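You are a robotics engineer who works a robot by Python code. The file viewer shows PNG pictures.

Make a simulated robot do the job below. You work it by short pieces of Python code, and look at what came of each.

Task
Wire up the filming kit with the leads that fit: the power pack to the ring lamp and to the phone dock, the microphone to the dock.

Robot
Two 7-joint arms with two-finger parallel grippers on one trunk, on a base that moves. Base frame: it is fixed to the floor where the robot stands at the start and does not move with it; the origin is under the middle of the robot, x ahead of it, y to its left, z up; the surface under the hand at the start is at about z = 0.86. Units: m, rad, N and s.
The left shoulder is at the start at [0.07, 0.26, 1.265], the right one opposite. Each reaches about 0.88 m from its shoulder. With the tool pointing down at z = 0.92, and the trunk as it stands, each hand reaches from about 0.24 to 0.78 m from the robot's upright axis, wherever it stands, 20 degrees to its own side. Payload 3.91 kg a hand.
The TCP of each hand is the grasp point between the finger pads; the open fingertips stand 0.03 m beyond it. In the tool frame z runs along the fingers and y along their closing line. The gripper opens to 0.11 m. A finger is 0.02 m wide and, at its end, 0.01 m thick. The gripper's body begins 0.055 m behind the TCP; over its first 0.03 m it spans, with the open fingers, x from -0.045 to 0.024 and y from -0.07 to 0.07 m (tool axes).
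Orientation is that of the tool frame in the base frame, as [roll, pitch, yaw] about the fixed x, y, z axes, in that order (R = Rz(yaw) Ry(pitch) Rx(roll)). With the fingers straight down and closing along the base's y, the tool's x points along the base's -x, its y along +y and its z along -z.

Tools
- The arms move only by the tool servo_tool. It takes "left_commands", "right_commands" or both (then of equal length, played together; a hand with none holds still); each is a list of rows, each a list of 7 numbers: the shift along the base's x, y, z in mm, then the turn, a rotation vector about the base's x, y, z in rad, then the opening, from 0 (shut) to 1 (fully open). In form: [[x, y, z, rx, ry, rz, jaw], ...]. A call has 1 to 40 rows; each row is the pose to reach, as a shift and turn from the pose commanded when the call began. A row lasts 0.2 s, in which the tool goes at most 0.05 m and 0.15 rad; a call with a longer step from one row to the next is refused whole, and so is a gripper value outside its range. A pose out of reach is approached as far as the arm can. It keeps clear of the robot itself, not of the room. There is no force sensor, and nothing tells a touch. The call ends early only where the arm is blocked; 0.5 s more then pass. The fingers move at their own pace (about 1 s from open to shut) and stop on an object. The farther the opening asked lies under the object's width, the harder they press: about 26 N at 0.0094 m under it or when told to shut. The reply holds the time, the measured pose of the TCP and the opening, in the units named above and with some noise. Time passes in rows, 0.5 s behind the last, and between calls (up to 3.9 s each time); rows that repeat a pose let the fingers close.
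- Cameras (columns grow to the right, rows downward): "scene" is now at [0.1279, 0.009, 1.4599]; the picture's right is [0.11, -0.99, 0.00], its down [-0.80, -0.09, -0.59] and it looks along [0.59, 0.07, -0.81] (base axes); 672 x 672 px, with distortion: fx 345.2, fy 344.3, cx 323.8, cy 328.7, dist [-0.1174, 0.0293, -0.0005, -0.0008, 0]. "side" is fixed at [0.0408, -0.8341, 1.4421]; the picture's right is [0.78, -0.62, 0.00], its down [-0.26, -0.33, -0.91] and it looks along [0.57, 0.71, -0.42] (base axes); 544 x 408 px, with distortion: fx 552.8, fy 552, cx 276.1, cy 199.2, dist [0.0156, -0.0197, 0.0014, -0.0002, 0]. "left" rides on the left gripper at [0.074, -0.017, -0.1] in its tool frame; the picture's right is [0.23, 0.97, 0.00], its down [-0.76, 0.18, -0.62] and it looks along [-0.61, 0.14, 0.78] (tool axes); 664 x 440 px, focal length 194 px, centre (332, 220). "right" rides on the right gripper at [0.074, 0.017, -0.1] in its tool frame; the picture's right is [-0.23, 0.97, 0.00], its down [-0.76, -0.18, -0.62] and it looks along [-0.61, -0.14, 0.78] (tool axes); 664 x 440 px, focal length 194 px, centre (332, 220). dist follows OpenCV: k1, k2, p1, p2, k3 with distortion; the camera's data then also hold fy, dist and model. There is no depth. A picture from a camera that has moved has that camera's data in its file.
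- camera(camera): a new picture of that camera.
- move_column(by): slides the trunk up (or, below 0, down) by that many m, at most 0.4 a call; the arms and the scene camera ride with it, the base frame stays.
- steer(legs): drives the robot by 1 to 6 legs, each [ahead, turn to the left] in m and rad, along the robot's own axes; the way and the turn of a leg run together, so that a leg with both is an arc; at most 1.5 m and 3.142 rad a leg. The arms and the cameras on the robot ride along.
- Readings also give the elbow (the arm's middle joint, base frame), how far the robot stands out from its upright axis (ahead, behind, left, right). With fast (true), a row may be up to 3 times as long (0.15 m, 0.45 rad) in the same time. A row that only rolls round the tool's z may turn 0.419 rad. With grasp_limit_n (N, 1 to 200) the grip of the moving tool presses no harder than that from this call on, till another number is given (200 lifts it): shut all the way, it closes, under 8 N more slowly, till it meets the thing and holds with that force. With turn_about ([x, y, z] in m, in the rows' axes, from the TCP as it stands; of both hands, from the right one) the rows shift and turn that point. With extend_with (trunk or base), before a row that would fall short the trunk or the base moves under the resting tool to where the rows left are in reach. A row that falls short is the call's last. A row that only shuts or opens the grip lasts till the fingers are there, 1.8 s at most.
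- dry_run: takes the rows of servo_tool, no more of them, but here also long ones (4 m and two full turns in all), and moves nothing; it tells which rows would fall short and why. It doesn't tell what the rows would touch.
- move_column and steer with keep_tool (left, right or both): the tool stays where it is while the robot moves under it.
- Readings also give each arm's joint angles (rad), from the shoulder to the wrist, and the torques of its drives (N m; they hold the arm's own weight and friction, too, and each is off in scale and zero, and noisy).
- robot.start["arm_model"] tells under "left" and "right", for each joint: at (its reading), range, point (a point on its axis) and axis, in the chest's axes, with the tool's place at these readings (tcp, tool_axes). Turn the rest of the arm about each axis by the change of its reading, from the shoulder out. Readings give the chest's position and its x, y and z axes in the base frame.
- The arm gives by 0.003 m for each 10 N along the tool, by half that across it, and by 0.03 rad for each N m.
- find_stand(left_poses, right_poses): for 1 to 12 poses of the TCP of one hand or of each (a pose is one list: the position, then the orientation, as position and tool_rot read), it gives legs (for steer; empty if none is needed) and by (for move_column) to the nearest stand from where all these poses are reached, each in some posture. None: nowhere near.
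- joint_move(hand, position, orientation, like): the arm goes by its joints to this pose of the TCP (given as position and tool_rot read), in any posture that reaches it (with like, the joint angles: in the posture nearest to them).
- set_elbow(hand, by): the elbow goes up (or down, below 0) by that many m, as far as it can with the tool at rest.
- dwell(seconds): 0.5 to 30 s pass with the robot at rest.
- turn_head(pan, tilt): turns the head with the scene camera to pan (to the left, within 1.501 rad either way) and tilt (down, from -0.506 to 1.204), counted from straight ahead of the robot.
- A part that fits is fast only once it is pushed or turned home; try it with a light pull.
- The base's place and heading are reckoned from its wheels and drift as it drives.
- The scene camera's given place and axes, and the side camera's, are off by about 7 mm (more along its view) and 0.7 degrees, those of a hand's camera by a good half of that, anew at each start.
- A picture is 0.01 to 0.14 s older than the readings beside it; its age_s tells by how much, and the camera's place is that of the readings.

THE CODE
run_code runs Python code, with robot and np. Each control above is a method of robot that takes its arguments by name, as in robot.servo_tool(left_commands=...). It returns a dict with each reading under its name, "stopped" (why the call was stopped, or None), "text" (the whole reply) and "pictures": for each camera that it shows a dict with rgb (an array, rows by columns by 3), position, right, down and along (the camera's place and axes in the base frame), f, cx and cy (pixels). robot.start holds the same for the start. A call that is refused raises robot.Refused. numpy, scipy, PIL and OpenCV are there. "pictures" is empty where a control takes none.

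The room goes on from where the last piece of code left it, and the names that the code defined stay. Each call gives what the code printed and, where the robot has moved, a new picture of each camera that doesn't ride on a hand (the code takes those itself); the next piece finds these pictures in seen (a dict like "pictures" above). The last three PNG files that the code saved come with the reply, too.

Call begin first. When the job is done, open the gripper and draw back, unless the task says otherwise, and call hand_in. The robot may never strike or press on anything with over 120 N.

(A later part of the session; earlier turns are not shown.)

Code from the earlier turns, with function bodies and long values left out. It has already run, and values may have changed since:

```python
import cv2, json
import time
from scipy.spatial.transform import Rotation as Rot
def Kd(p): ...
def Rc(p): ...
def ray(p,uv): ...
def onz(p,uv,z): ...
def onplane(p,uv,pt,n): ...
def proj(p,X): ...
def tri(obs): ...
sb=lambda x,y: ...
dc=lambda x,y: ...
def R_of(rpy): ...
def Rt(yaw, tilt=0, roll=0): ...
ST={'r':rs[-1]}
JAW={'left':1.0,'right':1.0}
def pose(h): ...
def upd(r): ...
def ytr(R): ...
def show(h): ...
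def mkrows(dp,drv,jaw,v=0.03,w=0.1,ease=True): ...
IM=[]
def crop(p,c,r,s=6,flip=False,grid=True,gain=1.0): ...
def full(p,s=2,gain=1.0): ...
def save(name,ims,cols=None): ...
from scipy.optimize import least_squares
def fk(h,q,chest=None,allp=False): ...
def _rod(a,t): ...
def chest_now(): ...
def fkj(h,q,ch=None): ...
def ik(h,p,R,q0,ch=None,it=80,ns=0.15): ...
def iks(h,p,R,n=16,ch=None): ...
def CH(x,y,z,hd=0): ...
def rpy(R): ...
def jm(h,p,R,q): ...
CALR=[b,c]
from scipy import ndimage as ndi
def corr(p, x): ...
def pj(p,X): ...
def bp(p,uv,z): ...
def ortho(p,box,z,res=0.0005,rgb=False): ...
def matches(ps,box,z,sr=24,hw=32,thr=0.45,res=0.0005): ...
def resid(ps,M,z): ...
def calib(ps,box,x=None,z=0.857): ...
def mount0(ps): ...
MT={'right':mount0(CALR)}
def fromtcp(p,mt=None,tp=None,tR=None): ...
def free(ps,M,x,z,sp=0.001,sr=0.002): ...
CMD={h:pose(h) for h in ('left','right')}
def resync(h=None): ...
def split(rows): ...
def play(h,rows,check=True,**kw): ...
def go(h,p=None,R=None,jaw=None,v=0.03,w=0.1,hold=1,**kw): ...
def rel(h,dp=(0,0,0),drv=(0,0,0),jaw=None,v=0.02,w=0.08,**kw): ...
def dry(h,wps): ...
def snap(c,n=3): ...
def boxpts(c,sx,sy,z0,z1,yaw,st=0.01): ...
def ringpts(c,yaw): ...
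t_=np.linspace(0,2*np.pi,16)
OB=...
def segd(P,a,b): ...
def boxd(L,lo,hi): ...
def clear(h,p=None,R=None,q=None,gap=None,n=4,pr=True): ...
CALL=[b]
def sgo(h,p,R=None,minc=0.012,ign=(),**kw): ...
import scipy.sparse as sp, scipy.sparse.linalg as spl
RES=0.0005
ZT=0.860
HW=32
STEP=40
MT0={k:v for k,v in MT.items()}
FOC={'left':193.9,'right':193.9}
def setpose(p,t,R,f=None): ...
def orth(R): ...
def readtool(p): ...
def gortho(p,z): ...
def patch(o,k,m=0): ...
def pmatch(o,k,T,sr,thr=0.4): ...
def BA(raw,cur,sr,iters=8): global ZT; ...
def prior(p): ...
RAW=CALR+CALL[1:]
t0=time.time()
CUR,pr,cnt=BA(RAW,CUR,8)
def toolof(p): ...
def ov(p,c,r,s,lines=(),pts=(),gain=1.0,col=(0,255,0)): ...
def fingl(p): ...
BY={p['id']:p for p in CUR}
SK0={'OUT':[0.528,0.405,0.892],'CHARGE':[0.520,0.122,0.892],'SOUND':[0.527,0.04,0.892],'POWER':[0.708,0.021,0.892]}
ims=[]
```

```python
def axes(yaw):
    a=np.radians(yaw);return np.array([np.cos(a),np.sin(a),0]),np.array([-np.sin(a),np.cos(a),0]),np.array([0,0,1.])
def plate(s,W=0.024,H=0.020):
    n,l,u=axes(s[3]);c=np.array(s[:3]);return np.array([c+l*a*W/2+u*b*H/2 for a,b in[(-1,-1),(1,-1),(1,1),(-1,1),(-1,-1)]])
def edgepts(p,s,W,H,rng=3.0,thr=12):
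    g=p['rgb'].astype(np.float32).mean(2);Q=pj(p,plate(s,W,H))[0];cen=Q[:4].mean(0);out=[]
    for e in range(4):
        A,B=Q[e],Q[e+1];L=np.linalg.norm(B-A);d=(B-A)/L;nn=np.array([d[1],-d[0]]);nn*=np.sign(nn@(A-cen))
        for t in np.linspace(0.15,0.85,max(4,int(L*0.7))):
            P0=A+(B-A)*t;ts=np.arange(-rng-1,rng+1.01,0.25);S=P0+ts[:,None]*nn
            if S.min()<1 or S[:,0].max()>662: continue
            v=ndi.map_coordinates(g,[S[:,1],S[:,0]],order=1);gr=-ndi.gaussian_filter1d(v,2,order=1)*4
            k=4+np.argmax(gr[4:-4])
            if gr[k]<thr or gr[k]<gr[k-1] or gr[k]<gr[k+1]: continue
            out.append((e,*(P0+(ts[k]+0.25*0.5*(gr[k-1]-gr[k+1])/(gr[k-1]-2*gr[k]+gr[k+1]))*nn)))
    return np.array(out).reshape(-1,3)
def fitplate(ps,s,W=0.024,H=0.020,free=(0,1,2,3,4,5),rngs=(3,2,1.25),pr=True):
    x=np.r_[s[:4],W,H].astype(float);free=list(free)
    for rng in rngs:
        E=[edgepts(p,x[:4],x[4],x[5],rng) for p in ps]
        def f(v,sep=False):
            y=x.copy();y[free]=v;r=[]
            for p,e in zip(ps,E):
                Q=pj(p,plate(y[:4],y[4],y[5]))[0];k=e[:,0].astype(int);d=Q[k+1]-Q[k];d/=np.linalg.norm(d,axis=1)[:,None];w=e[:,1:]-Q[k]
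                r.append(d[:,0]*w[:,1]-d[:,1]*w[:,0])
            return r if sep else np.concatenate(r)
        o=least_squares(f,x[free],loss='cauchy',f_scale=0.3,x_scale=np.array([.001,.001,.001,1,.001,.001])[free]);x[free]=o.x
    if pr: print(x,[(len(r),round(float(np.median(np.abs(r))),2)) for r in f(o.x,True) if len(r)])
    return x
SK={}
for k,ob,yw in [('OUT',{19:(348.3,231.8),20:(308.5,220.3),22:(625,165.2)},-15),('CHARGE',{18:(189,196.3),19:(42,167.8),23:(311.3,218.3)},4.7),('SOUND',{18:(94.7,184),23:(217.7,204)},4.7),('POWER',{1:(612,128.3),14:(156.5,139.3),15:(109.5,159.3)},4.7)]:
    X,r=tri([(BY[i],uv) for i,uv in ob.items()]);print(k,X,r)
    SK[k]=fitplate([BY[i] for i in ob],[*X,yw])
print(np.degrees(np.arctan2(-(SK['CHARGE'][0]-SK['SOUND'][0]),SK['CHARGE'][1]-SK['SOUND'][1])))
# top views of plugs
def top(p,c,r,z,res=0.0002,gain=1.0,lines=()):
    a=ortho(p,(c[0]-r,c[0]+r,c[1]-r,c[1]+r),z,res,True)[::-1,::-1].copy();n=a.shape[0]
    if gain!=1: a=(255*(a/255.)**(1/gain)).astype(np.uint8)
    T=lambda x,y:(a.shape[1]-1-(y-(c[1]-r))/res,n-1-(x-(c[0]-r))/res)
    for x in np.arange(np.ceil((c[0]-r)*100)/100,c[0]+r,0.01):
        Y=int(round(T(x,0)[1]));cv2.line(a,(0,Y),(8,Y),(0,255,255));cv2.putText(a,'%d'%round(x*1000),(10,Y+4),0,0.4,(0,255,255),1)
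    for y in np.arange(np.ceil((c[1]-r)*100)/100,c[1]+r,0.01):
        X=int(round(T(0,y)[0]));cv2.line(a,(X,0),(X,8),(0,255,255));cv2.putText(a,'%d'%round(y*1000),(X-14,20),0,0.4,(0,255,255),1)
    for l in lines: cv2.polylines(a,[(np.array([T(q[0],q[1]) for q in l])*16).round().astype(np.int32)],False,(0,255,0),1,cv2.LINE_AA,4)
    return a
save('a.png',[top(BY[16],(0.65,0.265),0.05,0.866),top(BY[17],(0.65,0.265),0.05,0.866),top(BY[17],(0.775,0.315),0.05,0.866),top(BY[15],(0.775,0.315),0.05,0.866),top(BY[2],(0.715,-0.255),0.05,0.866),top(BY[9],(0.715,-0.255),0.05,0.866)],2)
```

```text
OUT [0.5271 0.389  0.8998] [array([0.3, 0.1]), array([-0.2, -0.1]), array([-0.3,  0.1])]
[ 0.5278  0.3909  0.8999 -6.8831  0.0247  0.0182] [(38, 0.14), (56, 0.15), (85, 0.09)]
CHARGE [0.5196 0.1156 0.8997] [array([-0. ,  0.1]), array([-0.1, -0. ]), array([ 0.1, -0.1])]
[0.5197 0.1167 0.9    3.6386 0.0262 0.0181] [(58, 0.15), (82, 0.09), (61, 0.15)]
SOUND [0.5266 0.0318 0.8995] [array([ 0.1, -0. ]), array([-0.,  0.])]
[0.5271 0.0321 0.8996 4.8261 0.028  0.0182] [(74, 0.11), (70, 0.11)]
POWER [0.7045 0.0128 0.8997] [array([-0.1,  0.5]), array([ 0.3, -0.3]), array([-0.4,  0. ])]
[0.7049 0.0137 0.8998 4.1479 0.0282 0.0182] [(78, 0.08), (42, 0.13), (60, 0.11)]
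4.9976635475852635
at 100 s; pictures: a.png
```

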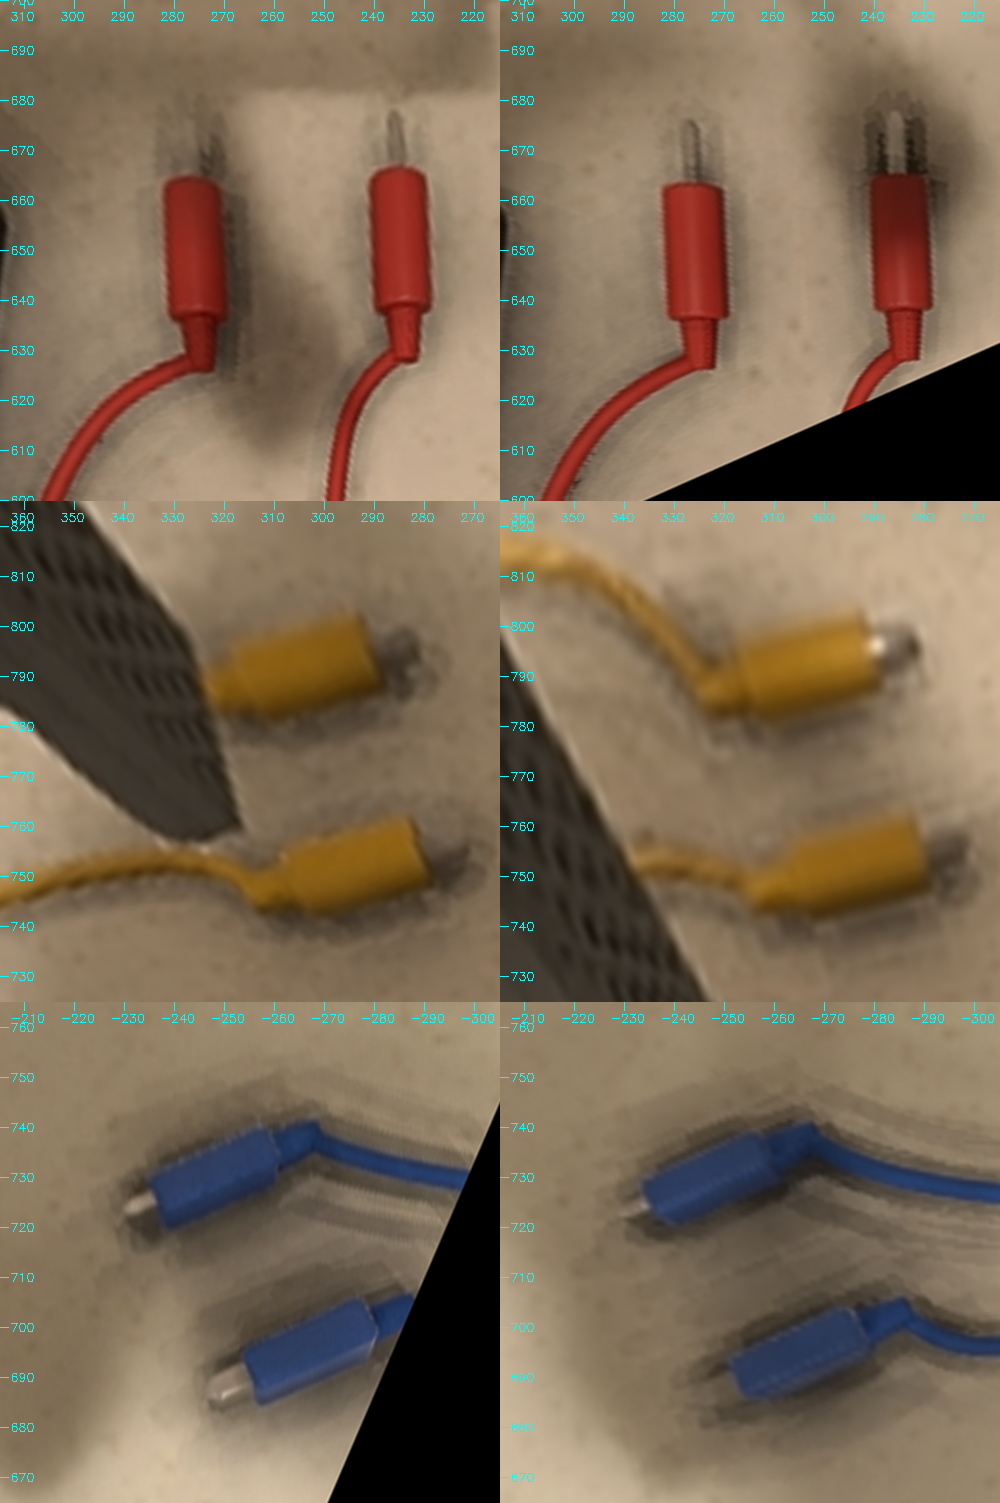

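```python
for k,ids in {'OUT':[19,20,22],'CHARGE':[18,19,23],'SOUND':[18,23],'POWER':[1,14,15]}.items():
    SK[k]=fitplate([BY[i] for i in ids],SK[k],0.028,0.018,free=(0,1,2,3))
ims=[crop(BY[i],pj(BY[i],[0.713,-0.256,0.866])[0][0],(40,36) if i!=2 else (60,54),6 if i!=2 else 4,gain=1.4) for i in (1,2,3,4,5,6,7,9,10)]
save('a.png',ims,3)
for i in (1,2,3,4,5,6,7,9,10): print(i,BY[i]['position']-[0.713,-0.256,0.866])
```

```text
[ 0.5276  0.3892  0.8999 -6.5672  0.028   0.018 ] [(51, 0.15), (50, 0.12), (111, 0.08)]
[0.5202 0.1158 0.8996 5.493  0.028  0.018 ] [(60, 0.18), (84, 0.12), (52, 0.13)]
[0.5271 0.0321 0.8997 4.7925 0.028  0.018 ] [(74, 0.11), (69, 0.1)]
[0.7049 0.0137 0.8998 4.1877 0.028  0.018 ] [(78, 0.08), (42, 0.14), (60, 0.11)]
1 [-0.1365  0.0135  0.2285]
2 [-0.0759  0.0001  0.2004]
3 [-0.0845 -0.0536  0.1844]
4 [-0.1438 -0.0505  0.1581]
5 [-0.1472  0.0247  0.1755]
6 [-0.1373  0.0259  0.162 ]
7 [-0.1466  0.0079  0.1811]
9 [-0.0372 -0.0579  0.1962]
10 [-0.043  -0.0691  0.1792]
at 100 s; pictures: a.png
```

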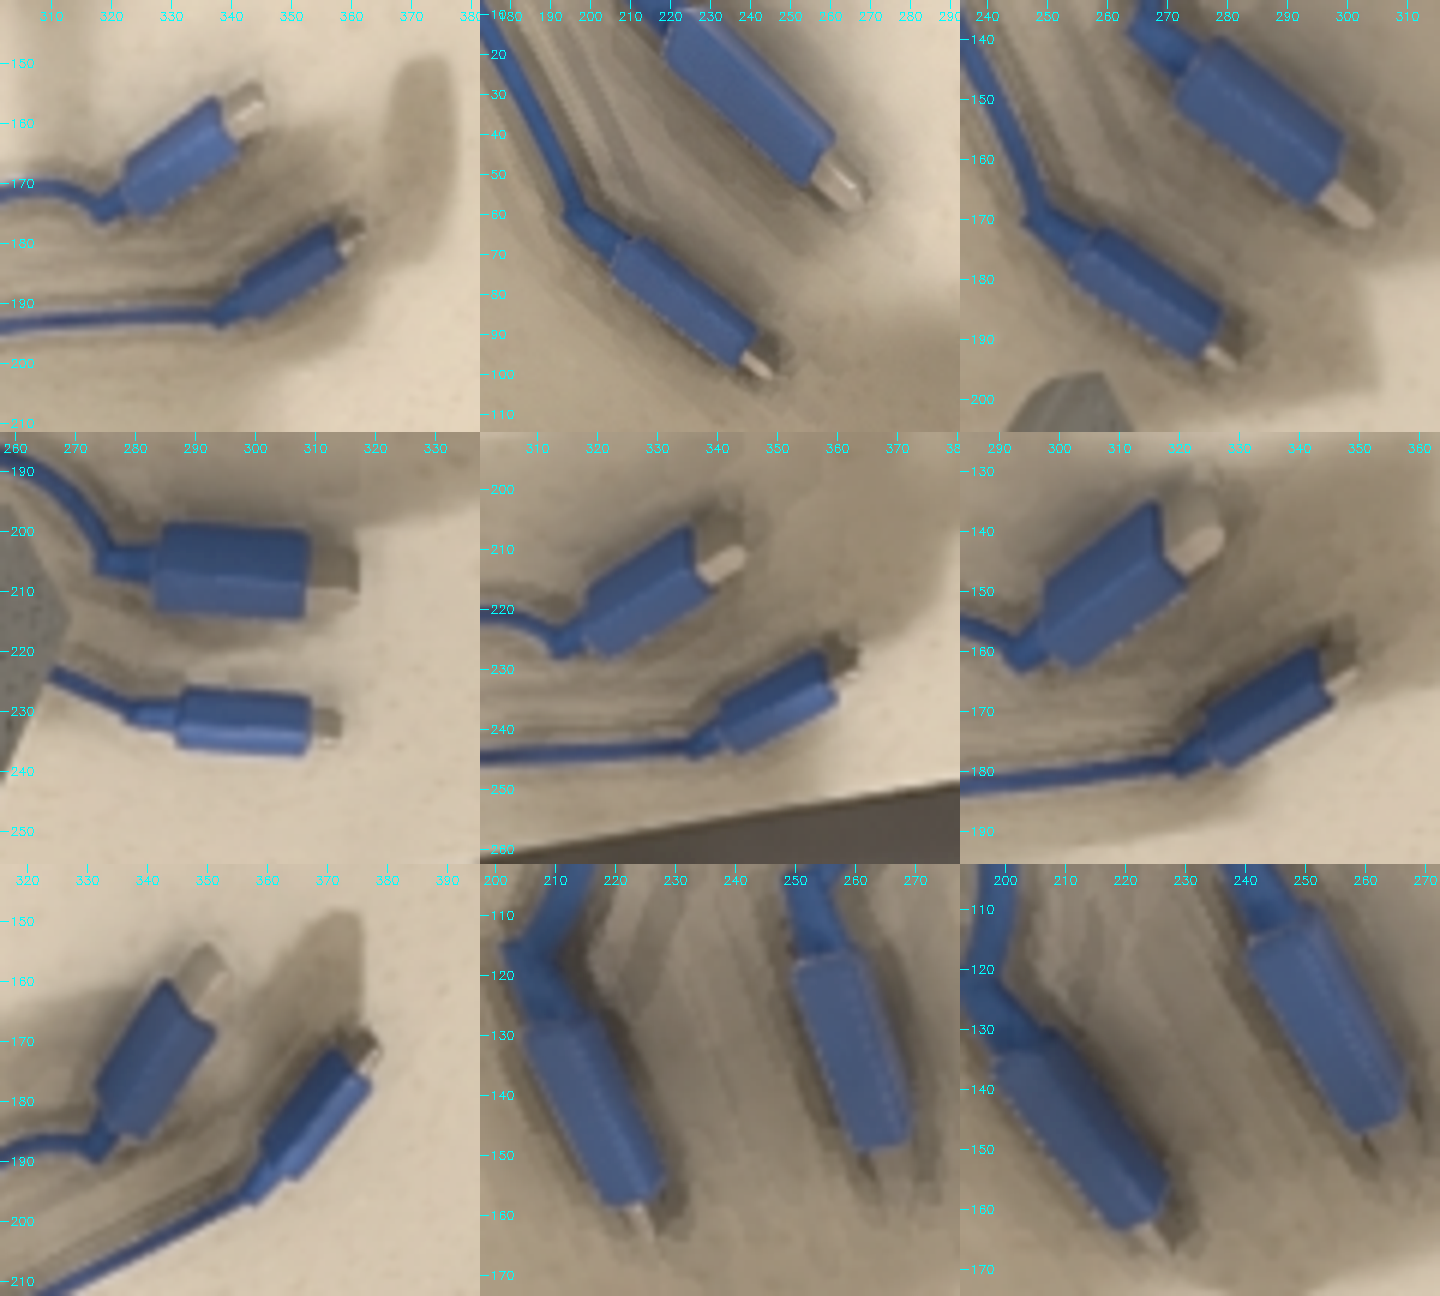

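```python
pb=[p for p in IM if p['cam']=='right' and abs(p['tp'][2]-1.15)<0.01][0]; pb=prior(pb)
ls=[[[x,y,z] for z in np.linspace(0.3,1.4,12)] for x,y in[(0,0),(0.1,0),(0.2,0)]]
save('a.png',ov(pb,(500,130),(164,130),4,ls,[[0,0,z] for z in(0.4,0.6,0.8,1.0,1.2)]))
def boxl(c,yaw,W,D,H):
    n,l,u=axes(yaw);c=np.array([c[0],c[1],ZT]);Q=np.array([c+l*a*W/2+n*b*D for a,b in[(-1,0),(1,0),(1,1),(-1,1),(-1,0)]])
    return [Q,Q+u*H]+[np.array([q,q+u*H]) for q in Q[:4]]
DV={'dock':[(SK['CHARGE'][:2]+SK['SOUND'][:2])/2,4.8,0.17,0.14,0.07],'lamp':[SK['POWER'][:2],4.2,0.13,0.14,0.07],'mic':[SK['OUT'][:2],-6.6,0.12,0.14,0.07]}
L=sum([boxl(*v) for v in DV.values()],[])
save('b.png',[ov(BY[i],(332,140),(332,140),2,L if i!=1 else L[:12],gain=1.4) for i in (14,1,18)],1)
```

```text
at 100 s; pictures: a.png, b.png
```

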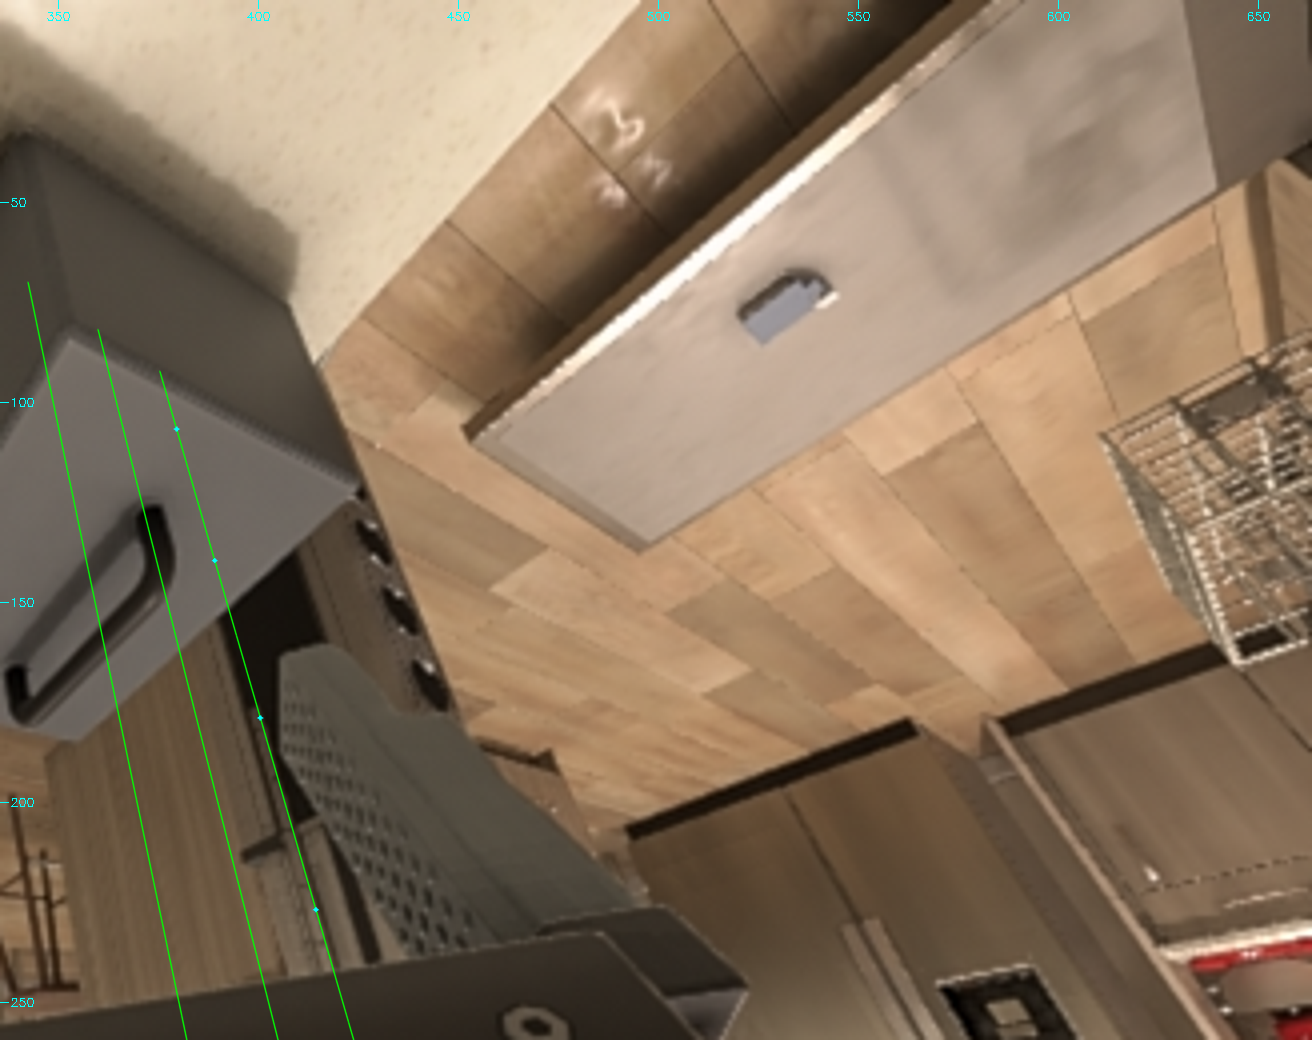

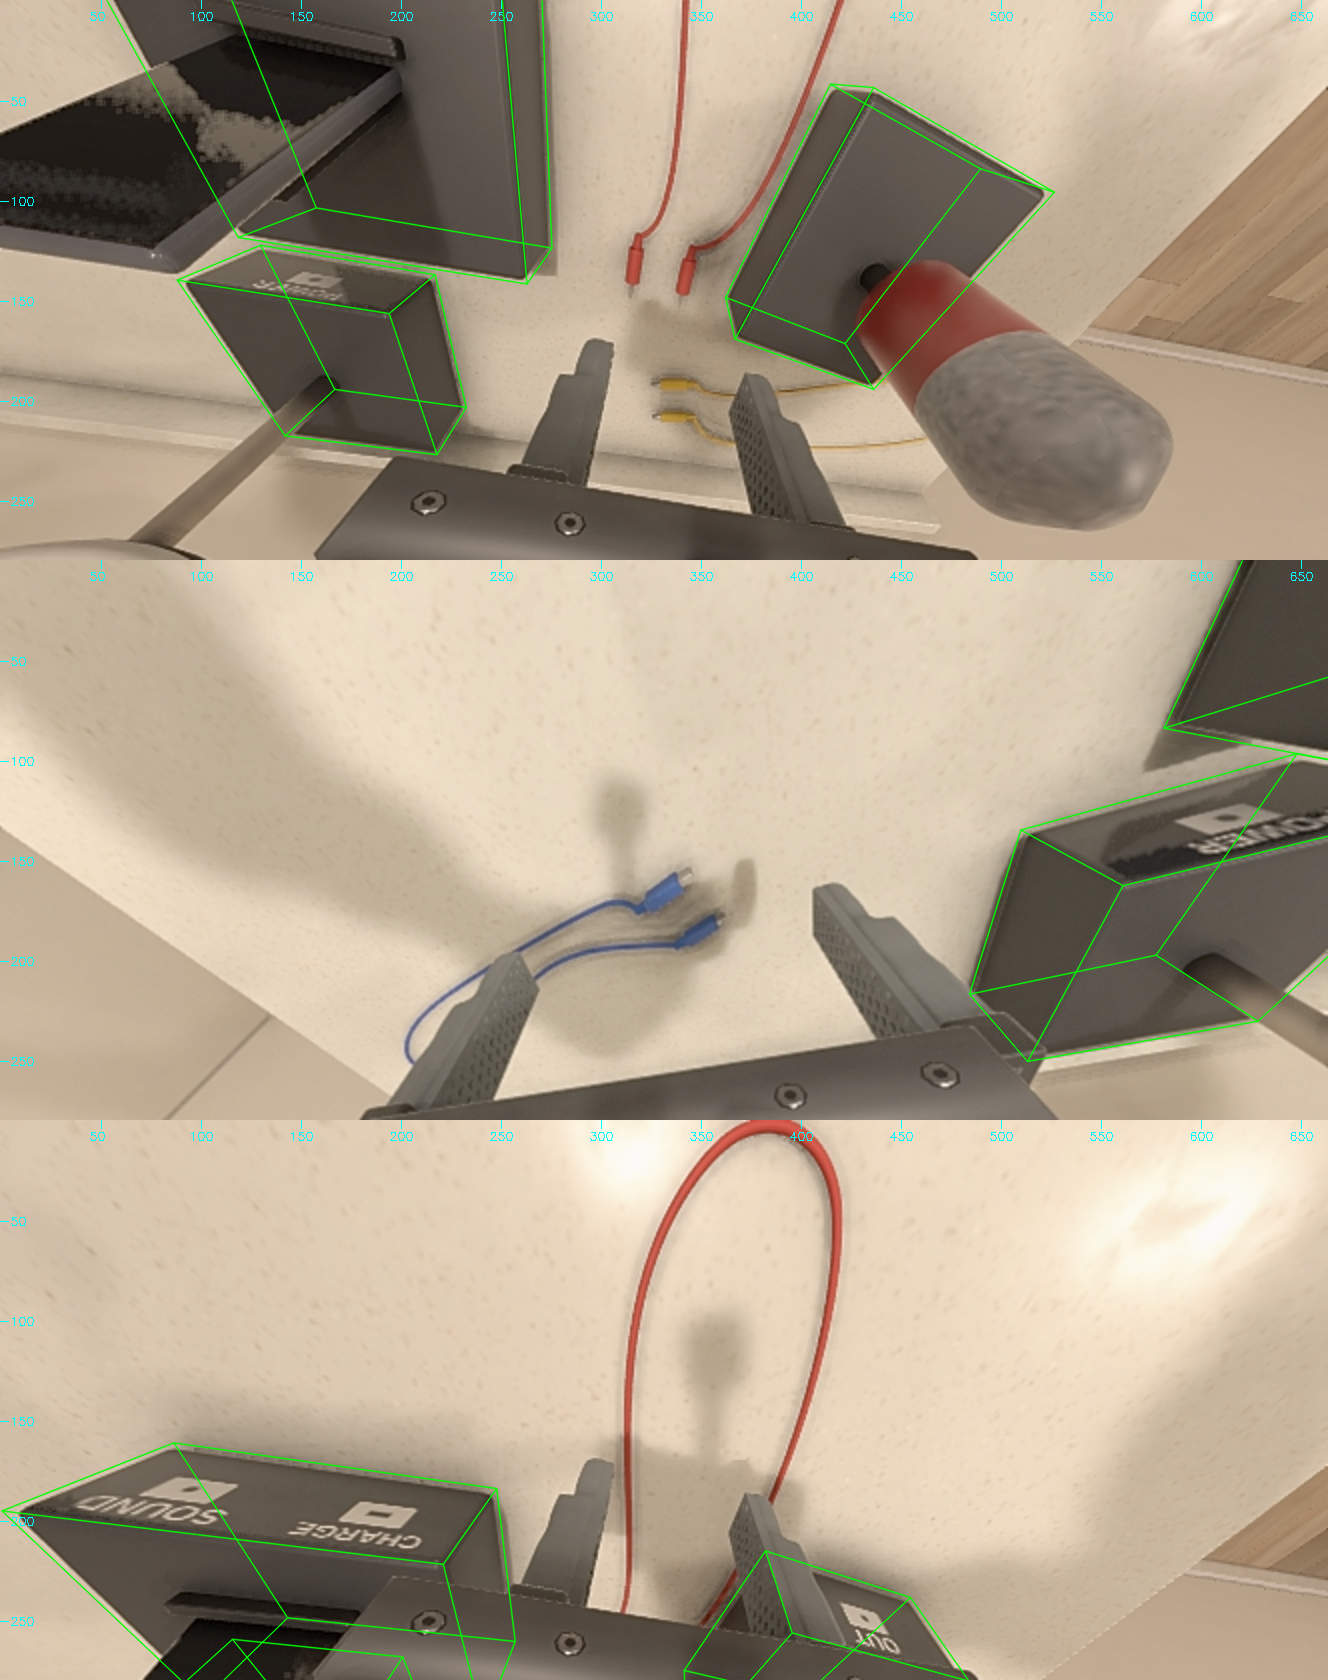

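```python
def devcloud(c,yaw,W,D,H):
    n,l,u=axes(yaw);cc=np.array([c[0],c[1],0])+n*D/2;return boxpts(cc,D,W,ZT,ZT+H,yaw,0.005)
OB['dock']=devcloud(*DV['dock']);OB['lamp']=devcloud(*DV['lamp']);OB['micbase']=devcloud(*DV['mic'])
OB['mic']=np.array([[0.597+0.028*np.cos(a),0.381+0.028*np.sin(a),z] for a in t_ for z in np.arange(0.96,1.125,0.01)])
OB['phone']=OB['phone']+[-0.002,-0.008,0.006]
OB['stem']=boxpts((0.775,0.019),0.015,0.015,0.92,1.09,4.2);OB['ring']=ringpts([0.775,0.019,1.186],4.2)
for k in('pack','handle'): OB[k]=OB[k]+[-0.004,-0.008,0.006]
sgo('left',[0.44,0.14,1.05],Rt(-30,10))
sgo('left',[0.42,0.12,1.08],Rt(-125,30)); a=snap('left'); a=prior(a)
ls=[[[x,y,z] for z in np.linspace(0.3,1.4,12)] for x,y in[(0,0),(0.1,0),(0.2,0)]]
save('a.png',ov(a,(332,220),(332,220),2,ls,[[0,0,z] for z in(0.4,0.6,0.8,1.0,1.2)]))
```

```text
left at [0.44 0.14 1.05] [-30.  10.   0.] path (0.02, 'dock', 'fing') now (0.102, 'dock', 'fing')
left at [0.42 0.12 1.08] [-125.   30.    0.] path (0.096, 'phone', 'body') now (0.098, 'phone', 'body')
at 107 s; pictures: scene, side, a.png
```

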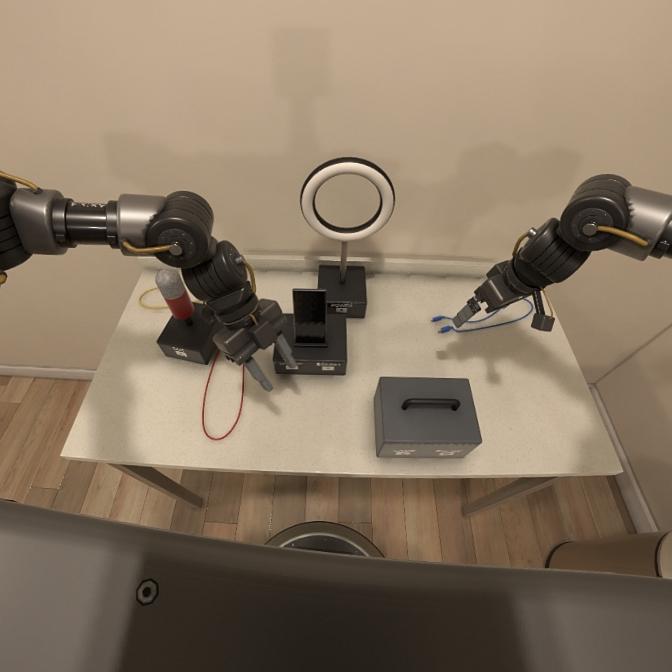

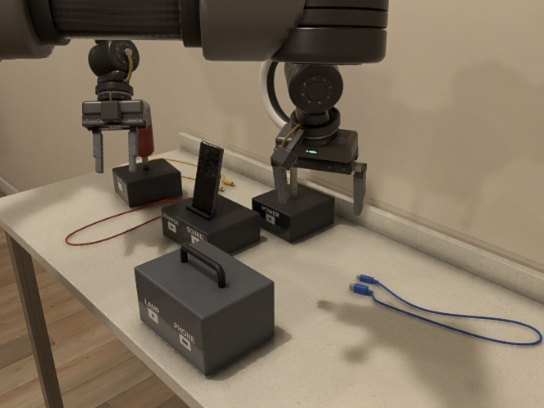

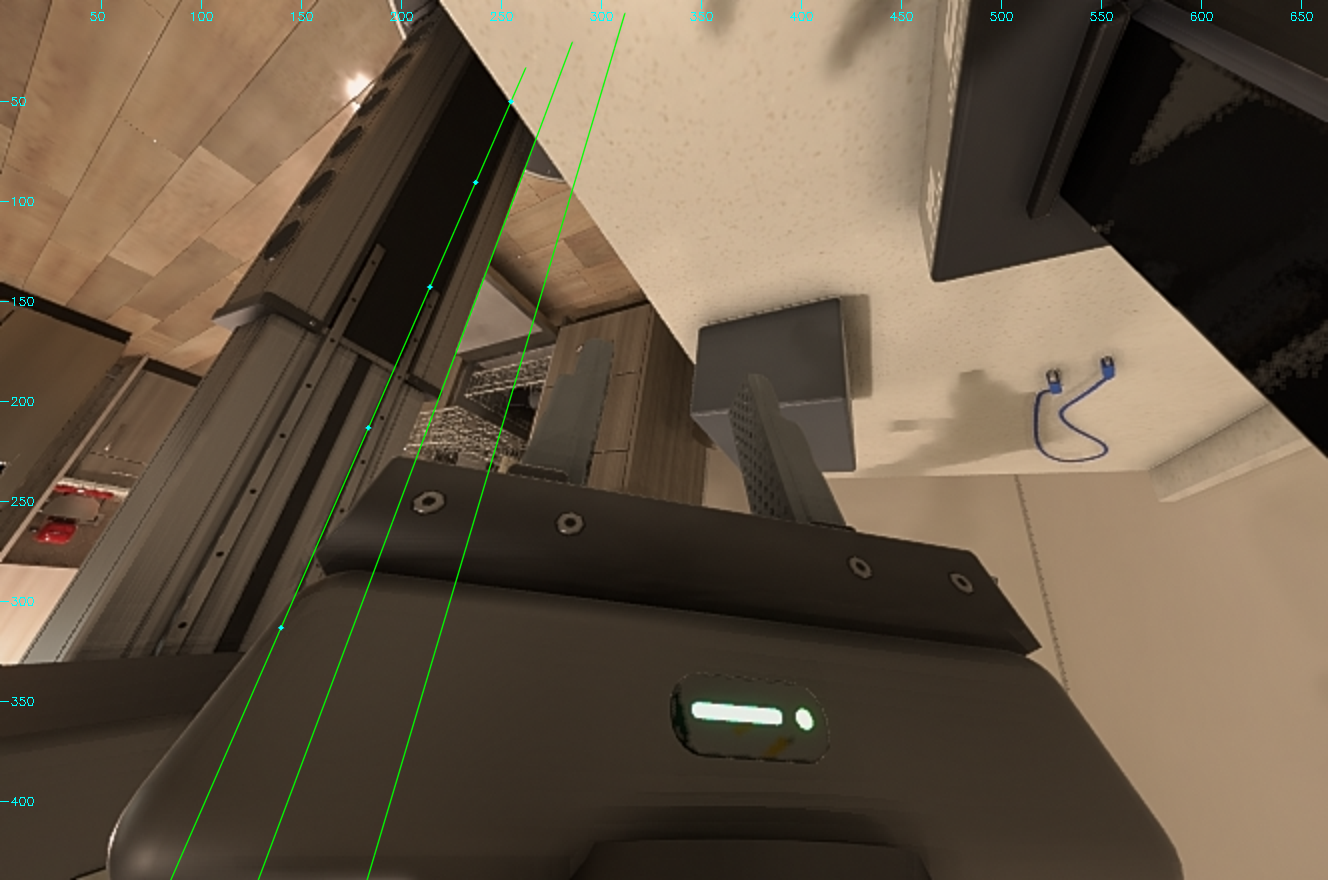

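```python
MAP={}
def addmap(p,o=None,better=True):
    o=gortho(p,ZT) if o is None else o
    for k,s in o['cells'].items():
        if k not in MAP or (better and s<MAP[k][0]): MAP[k]=(s,patch(o,k).copy())
for p in CUR: addmap(p)
print(len(MAP))
OFFS=[np.zeros(3),np.eye(3)]   # map = R@odo + t
def prior(p):
    tp,tR=readtool(p);tp=OFFS[1]@tp+OFFS[0];tR=OFFS[1]@tR;t,R=MT[p['cam']];return setpose(p,tp+tR@t,tR@R)
def loc(p,sr=20,sp_=0.0015,srot=0.003,ext=True,pr=True):
    q0=prior(p);q=q0
    for s_ in (sr,5):
        o=gortho(q,ZT);X=[];U=[]
        for k in o['cells']:
            if k in MAP:
                m=pmatch(o,k,MAP[k][1],s_)
                if m is not None: X.append([k[0]*STEP*RES,k[1]*STEP*RES,ZT]);U.append(pj(q,[*m,ZT])[0][0])
        if len(X)<5:
            print('LOC FAIL',len(X),len(o['cells']));q=dict(q0);q['n']=0;q['T']=toolof(q);return q
        X=np.array(X);U=np.array(U)
        mk=lambda v:setpose(p,q0['position']+v[:3],Rot.from_rotvec(v[3:]).as_matrix()@Rc(q0))
        f=lambda v:np.r_[((pj(mk(v),X)[0]-U)/0.1).ravel(),v[:3]/sp_,v[3:]/srot]
        v0=np.r_[q['position']-q0['position'],Rot.from_matrix(Rc(q)@Rc(q0).T).as_rotvec()]
        s=least_squares(f,v0,loss='soft_l1',f_scale=2,x_scale=0.001);s=least_squares(f,s.x,loss='cauchy',f_scale=2,x_scale=0.001);q=mk(s.x)
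    e=np.linalg.norm(pj(q,X)[0]-U,axis=1);q['n']=int((e<0.4).sum());q['T']=toolof(q)
    if ext and q['n']>=25: addmap(q,better=False)
    if pr: print('loc',p['cam'],p['id'],'n',q['n'],'/',len(X),'px %.2f'%np.median(e),'tool',q['T'][0],ytr(q['T'][1]),'-cmd mm',((q['T'][0]-p['cp'])*1000).round(1),'-read',((q['T'][0]-toolof(q0)[0])*1000).round(1))
    BY[p['id']]=q;return q
def look(h,sync=True,**kw):
    q=loc(snap(h),**kw)
    if sync and q['n']>=8: CMD[h]=q['T']
    return q
def resync(h=None):
    for k in ([h] if h else ['left','right']):
        p,R=pose(k);CMD[k]=(OFFS[1]@p+OFFS[0],OFFS[1]@R)
def chest_now(): return OFFS[1]@np.array(ST['r']['chest position'])+OFFS[0],OFFS[1]@np.array(ST['r']['chest axes']).T
def toodo(ch): return [[*map(float,OFFS[1].T@np.array(x[:3])),*map(float,OFFS[1].T@np.array(x[3:6])),float(x[6])] for x in ch]
def play(h,rows,check=True,**kw):
    for ch in split(rows):
        if check:
            t=robot.dry_run(**{h+'_commands':toodo(ch)})['text']
            if 'every row is in reach' not in t: raise RuntimeError('dry: '+t)
        r=upd(robot.servo_tool(**{h+'_commands':toodo(ch)},**kw)); JAW[h]=ch[-1][6]
        bad=[l for l in r['text'].split('\n') if 'out of reach' in l or 'blocked' in l]
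        if r.get('stopped') or bad:
            resync(h); raise RuntimeError('short: '+str(r.get('stopped'))+str(bad))
        p,R=CMD[h]; CMD[h]=(p+np.array(ch[-1][:3])/1000,Rot.from_rotvec(ch[-1][3:6]).as_matrix()@R)
    return r
def reoff(qs):
    # planar offset odometry->map from located pictures
    th=np.mean([Rot.from_matrix(q['T'][1]@readtool(IM[q['id']])[1].T).as_rotvec()[2] for q in qs]);R=Rot.from_rotvec([0,0,th]).as_matrix()
    t=np.mean([q['T'][0]-R@readtool(IM[q['id']])[0] for q in qs],0);t[2]=0;OFFS[:]=[t,R];print('offs',t,np.degrees(th))
sgo('left',[0.36,0.22,1.06],Rt(-60,5)); a=look('left')
sgo('right',[0.53,-0.29,1.09],Rt(60,0)); b=look('right')
print(ST['r']['chest position'])
r=upd(robot.steer(legs=[[0.12,0.0]])); print(r['text']); resync()
a=look('left',sr=36,sp_=0.01,srot=0.01);b=look('right',sr=36,sp_=0.01,srot=0.01);reoff([q for q in(a,b) if q['n']>8])
```

```text
770
left at [0.36 0.22 1.06] [-60.   5.   0.] path (0.108, 'phone', 'body') now (0.167, 'dock', 'fing')
loc left 26 n 83 / 83 px 0.11 tool [0.3603 0.2191 1.0606] [-59.92   5.25   0.23] -cmd mm [ 0.3 -0.9  0.6] -read [-0.1 -0.4 -1.1]
right at [ 0.53 -0.29  1.09] [60. -0.  0.] path (0.067, 'handle', 'fing') now (0.067, 'handle', 'fing')
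loc right 27 n 119 / 120 px 0.05 tool [ 0.5288 -0.2904  1.0902] [59.99  0.24 -0.16] -cmd mm [-1.2 -0.4  0.2] -read [-0.1  0.3 -0. ]
[0.0017, 0.001, 1.4123]
time_s: 115.1
left_position: [0.4846, 0.2203, 1.0599]
left_tool_rot: [-3.14, 0.088, 2.097]
left_finger_gap: 0.0496
left_joint angles: [1.552, 0.627, -1.96, 2.368, -1.222, -0.349, 2.204]
left_joint torques: [16.97, 0.43, 5.62, 1.61, 0.19, 0.03, 0.01]
left_elbow: [0.5144, 0.4578, 1.3949]
right_position: [0.6524, -0.289, 1.0893]
right_tool_rot: [3.137, 0.0, -2.096]
right_finger_gap: 0.1101
right_joint angles: [1.595, 0.661, -1.817, 1.698, -1.337, -0.01, 1.56]
right_joint torques: [20.45, -2.89, 8.91, 1.84, -0.11, 0.03, 0.11]
right_elbow: [0.5062, -0.4687, 1.413]
trunk travel left (down, up): [-0.922, 0.018]
robot x, y, heading: [0.1189, -0.0019, 0.004]
stands out: [0.598, 0.284, 0.534, 0.545]
chest position: [0.1243, -0.0007, 1.4118]
chest axes: [[1.0, 0.001, -0.0038], [-0.001, 1.0, 0.0], [0.0038, 0.0, 1.0]]
head pan, tilt: [0.112, 0.939]
loc left 28 n 107 / 113 px 0.06 tool [0.4845 0.2183 1.0591] [-59.92   5.03   0.14] -cmd mm [-0.1 -2.  -0.8] -read [-0.4 -1.5 -0.5]
loc right 29 n 129 / 129 px 0.04 tool [ 0.6535 -0.2907  1.0881] [59.83  0.01  0.3 ] -cmd mm [ 1.1 -1.7 -1.2] -read [ 1.1 -1.7 -1.3]
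offs [ 0.0004 -0.0007  0.    ] -0.09401916004369791
at 115 s; pictures: scene, side
```

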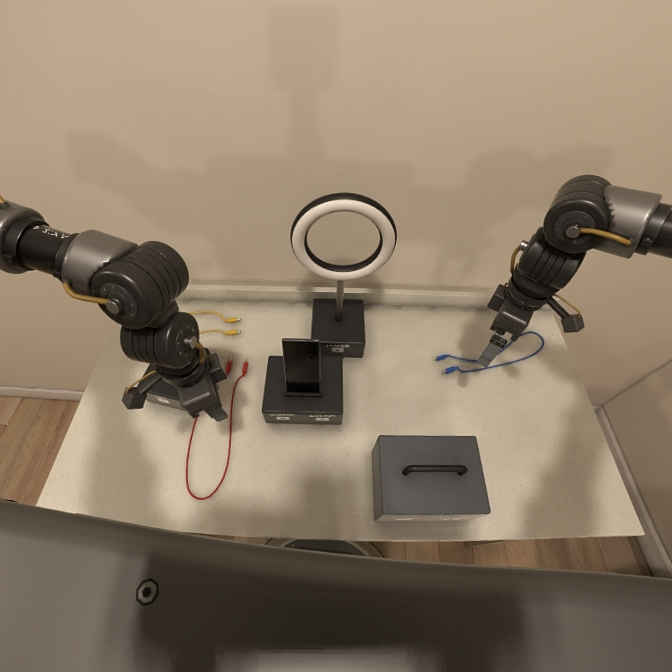

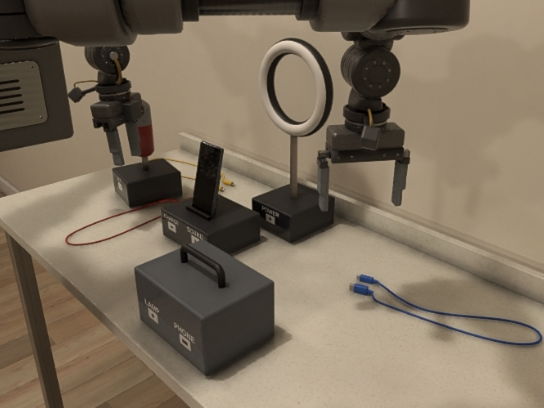

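```python
sgo('right',[0.66,-0.20,0.97],Rt(15,10)); b=look('right')
x=fitplate([b],SK['POWER'],0.028,0.018,free=(0,1,3))
sgo('left',[0.52,0.24,1.16],Rt(-60,10),jaw=0.0)
sgo('left',[0.73,0.23,1.14],Rt(-86,20)); show('left')
sgo('left',[0.735,0.20,1.0],Rt(-86,28)); a=look('left'); show('left')
L=sum([boxl(*v) for v in DV.values()],[])
save('a.png',[ov(p,(332,140),(332,140),2,boxl(*DV['lamp'])+boxl(*DV['dock'])*(p is a),gain=1.3) for p in (a,b)],1)
```

```text
right at [ 0.66 -0.2   0.97] [15. 10.  0.] path (0.089, 'pack', 'cam') now (0.089, 'pack', 'cam')
loc right 30 n 149 / 149 px 0.06 tool [ 0.6558 -0.1996  0.9726] [15.12  9.77 -0.2 ] -cmd mm [-4.2  0.4  2.6] -read [0.2 1.1 0.2]
[0.7048 0.0133 0.8998 4.8237 0.028  0.018 ] [(53, 0.11)]
left at [0.52 0.24 1.16] [-60.  10.   0.] path (0.08, 'mic', 'body') now (0.1, 'mic', 'body')
left at [0.73 0.23 1.14] [-86.  20.   0.] path (0.074, 'wall', 'body') now (0.074, 'wall', 'body')
left [0.725  0.2315 1.1415] ytr [-86.02  19.94   0.03] gap 0.0002 q [1.686, 0.593, -1.868, 1.422, -1.068, 0.337, 0.965] elb [0.519, 0.4473, 1.4376]
left at [0.735 0.2   1.   ] [-86.  28.   0.] path (0.051, 'mic', 'fore') now (0.052, 'mic', 'fore')
loc left 31 n 52 / 55 px 0.10 tool [0.7307 0.1984 1.0024] [-86.01  27.76  -0.15] -cmd mm [-4.3 -1.6  2.4] -read [-0.5  0.3  0.8]
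left [0.7297 0.2001 1.002 ] ytr [-85.93  27.9   -0.33] gap 0.0002 q [1.4, 0.52, -1.901, 1.218, -0.771, 0.337, 0.857] elb [0.5257, 0.4215, 1.3421]
at 125 s; pictures: scene, side, a.png
```

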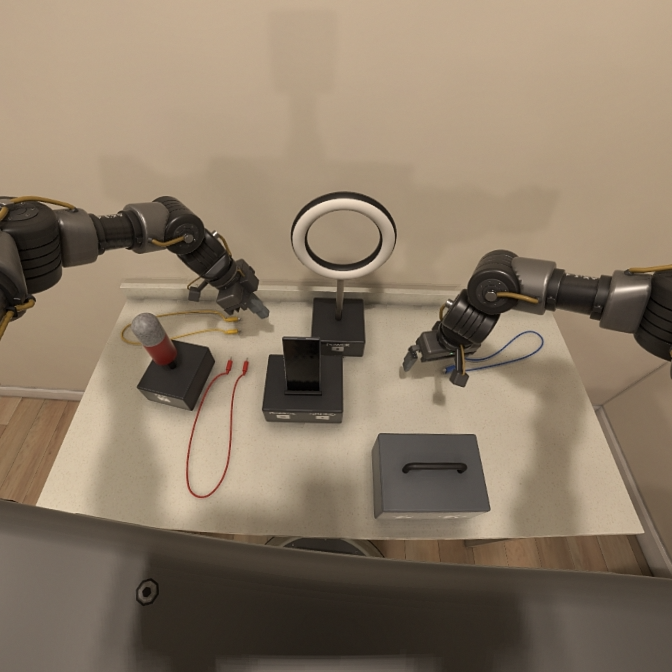

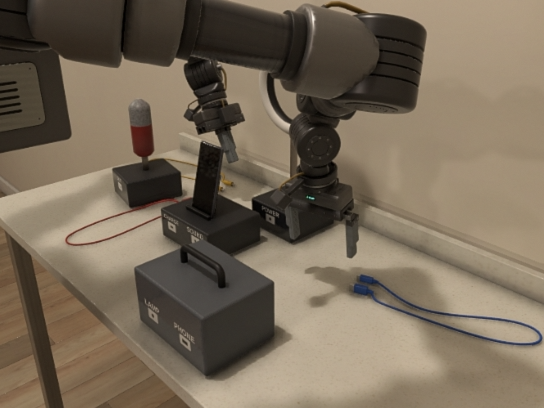

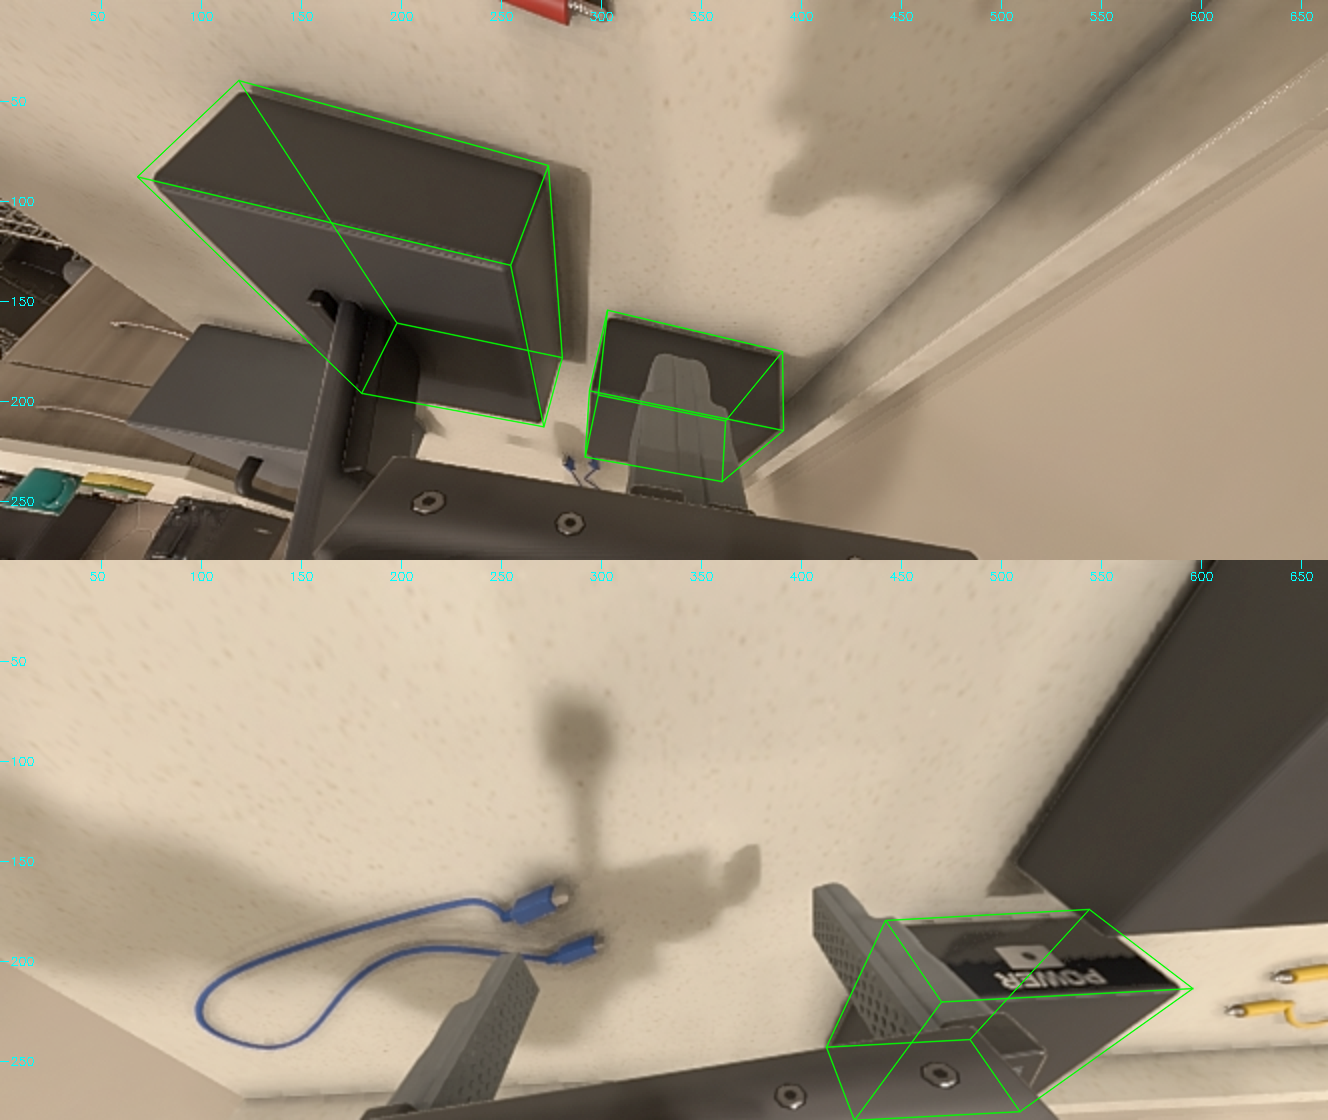

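```python
go('right',jaw=0.0)
n,l,u=axes(4.5); Pc=np.array([0.7049,0.0137,0.908])+n*0.038+l*0.064
Rp=Rt(-85.5,30)
sgo('left',Pc+l*0.06+u*0.02,Rp); a=look('left')
sgo('left',Pc+l*(0.0237+0.005),Rp,ign=('lamp',),v=0.015); a=look('left'); b=look('right')
x=fitplate([b],SK['POWER'],0.028,0.018,free=(0,1,3))
T0=np.array(ST['r']['left_joint torques'])
for i in range(3):
    rel('left',-l*0.004,v=0.002); a=look('left',sync=False); b=look('right',pr=False)
    x=fitplate([b],x,0.028,0.018,free=(0,1,3)); print(np.array(ST['r']['left_joint torques'])-T0)
save('a.png',[ov(p,(332,140),(332,140),2,boxl(*DV['lamp']),gain=1.3) for p in (a,b)],1)
```

```text
left at [0.7331 0.1403 0.928 ] [-85.5  30.    0. ] path (0.027, 'mic', 'fore') now (0.024, 'mic', 'fore')
loc left 32 n 37 / 39 px 0.13 tool [0.7333 0.1408 0.9273] [-85.57  30.02   0.52] -cmd mm [ 0.3  0.5 -0.7] -read [-0.  -1.1 -0.3]
Traceback (most recent call last):
  File "code29", line 6, in <module>
    sgo('left',Pc+l*(0.0237+0.005),Rp,ign=('lamp',),v=0.015); a=look('left'); b=look('right')
    ~~~^^^^^^^^^^^^^^^^^^^^^^^^^^^^^^^^^^^^^^^^^^^^^^^^^^^^^
  File "code19", line 11, in sgo
    if worst[0]<minc: raise RuntimeError('clearance '+str(worst))
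                      ^^^^^^^^^^^^^^^^^^^^^^^^^^^^^^^^^^^^^^^^^^^
RuntimeError: clearance (0.008, 'dock', 'body')
at 128 s; pictures: scene, side
```

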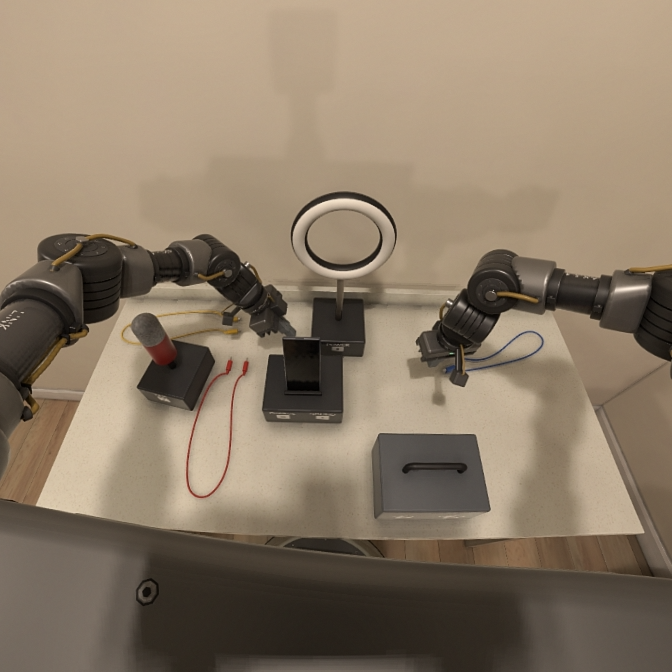

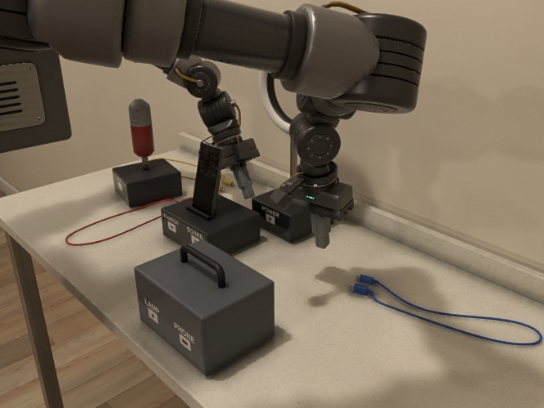

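```python
Pc=np.array([0.7049,0.0137,0.913])+n*0.042+l*0.064
Rp=Rt(-85.5,24)
sgo('left',Pc+l*(0.0213+0.005),Rp,ign=('lamp',),v=0.015); a=look('left'); b=look('right')
x=fitplate([b],SK['POWER'],0.028,0.018,free=(0,1,3))
T0=np.array(ST['r']['left_joint torques'])
for i in range(3):
    rel('left',-l*0.004,v=0.002); a=look('left',sync=False); b=look('right',pr=False)
    x=fitplate([b],x,0.028,0.018,free=(0,1,3)); print(np.array(ST['r']['left_joint torques'])-T0)
save('a.png',[ov(p,(332,140),(332,140),2,boxl(*DV['lamp']),gain=1.3) for p in (a,b)],1)
```

```text
left at [0.7397 0.107  0.913 ] [-85.5  24.    0. ] path (0.019, 'dock', 'body') now (0.019, 'dock', 'body')
loc left 33 n 25 / 27 px 0.10 tool [0.7402 0.1073 0.9126] [-85.65  24.41  -0.05] -cmd mm [ 0.5  0.3 -0.4] -read [-0.1 -0.8 -0.4]
loc right 34 n 159 / 159 px 0.07 tool [ 0.6557 -0.2003  0.973 ] [14.87  9.78 -0.17] -cmd mm [-0.1 -0.8  0.4] -read [0.3 0.8 0.3]
[0.7048 0.0133 0.8998 4.8882 0.028  0.018 ] [(53, 0.09)]
loc left 35 n 22 / 23 px 0.11 tool [0.7401 0.1029 0.9122] [-85.7   24.59  -0.07] -cmd mm [-0.5 -0.4 -0.3] -read [ 0.4  0.1 -0.1]
[0.7048 0.0133 0.8998 4.9021 0.028  0.018 ] [(53, 0.09)]
[ 0.15  0.3  -0.05  0.1  -0.02  0.02  0.08]
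loc left 37 n 23 / 24 px 0.11 tool [0.7408 0.1012 0.9126] [-85.58  24.3   -0.03] -cmd mm [-0.1  1.9  0. ] -read [ 0.4 -0.4 -1.1]
[0.7048 0.0133 0.8998 4.943  0.028  0.018 ] [(54, 0.1)]
[ 0.49 -2.81  0.46  0.28  0.52  0.53  0.09]
loc left 39 n 24 / 24 px 0.13 tool [0.7416 0.1012 0.9122] [-85.45  23.94  -0.05] -cmd mm [ 0.4  5.8 -0.4] -read [-0.1 -0.1 -0.6]
[0.7048 0.0133 0.8998 5.0251 0.028  0.018 ] [(54, 0.1)]
[ 0.41 -7.17  2.19  2.61  1.78  1.43 -0.06]
at 132 s; pictures: scene, side, a.png
```

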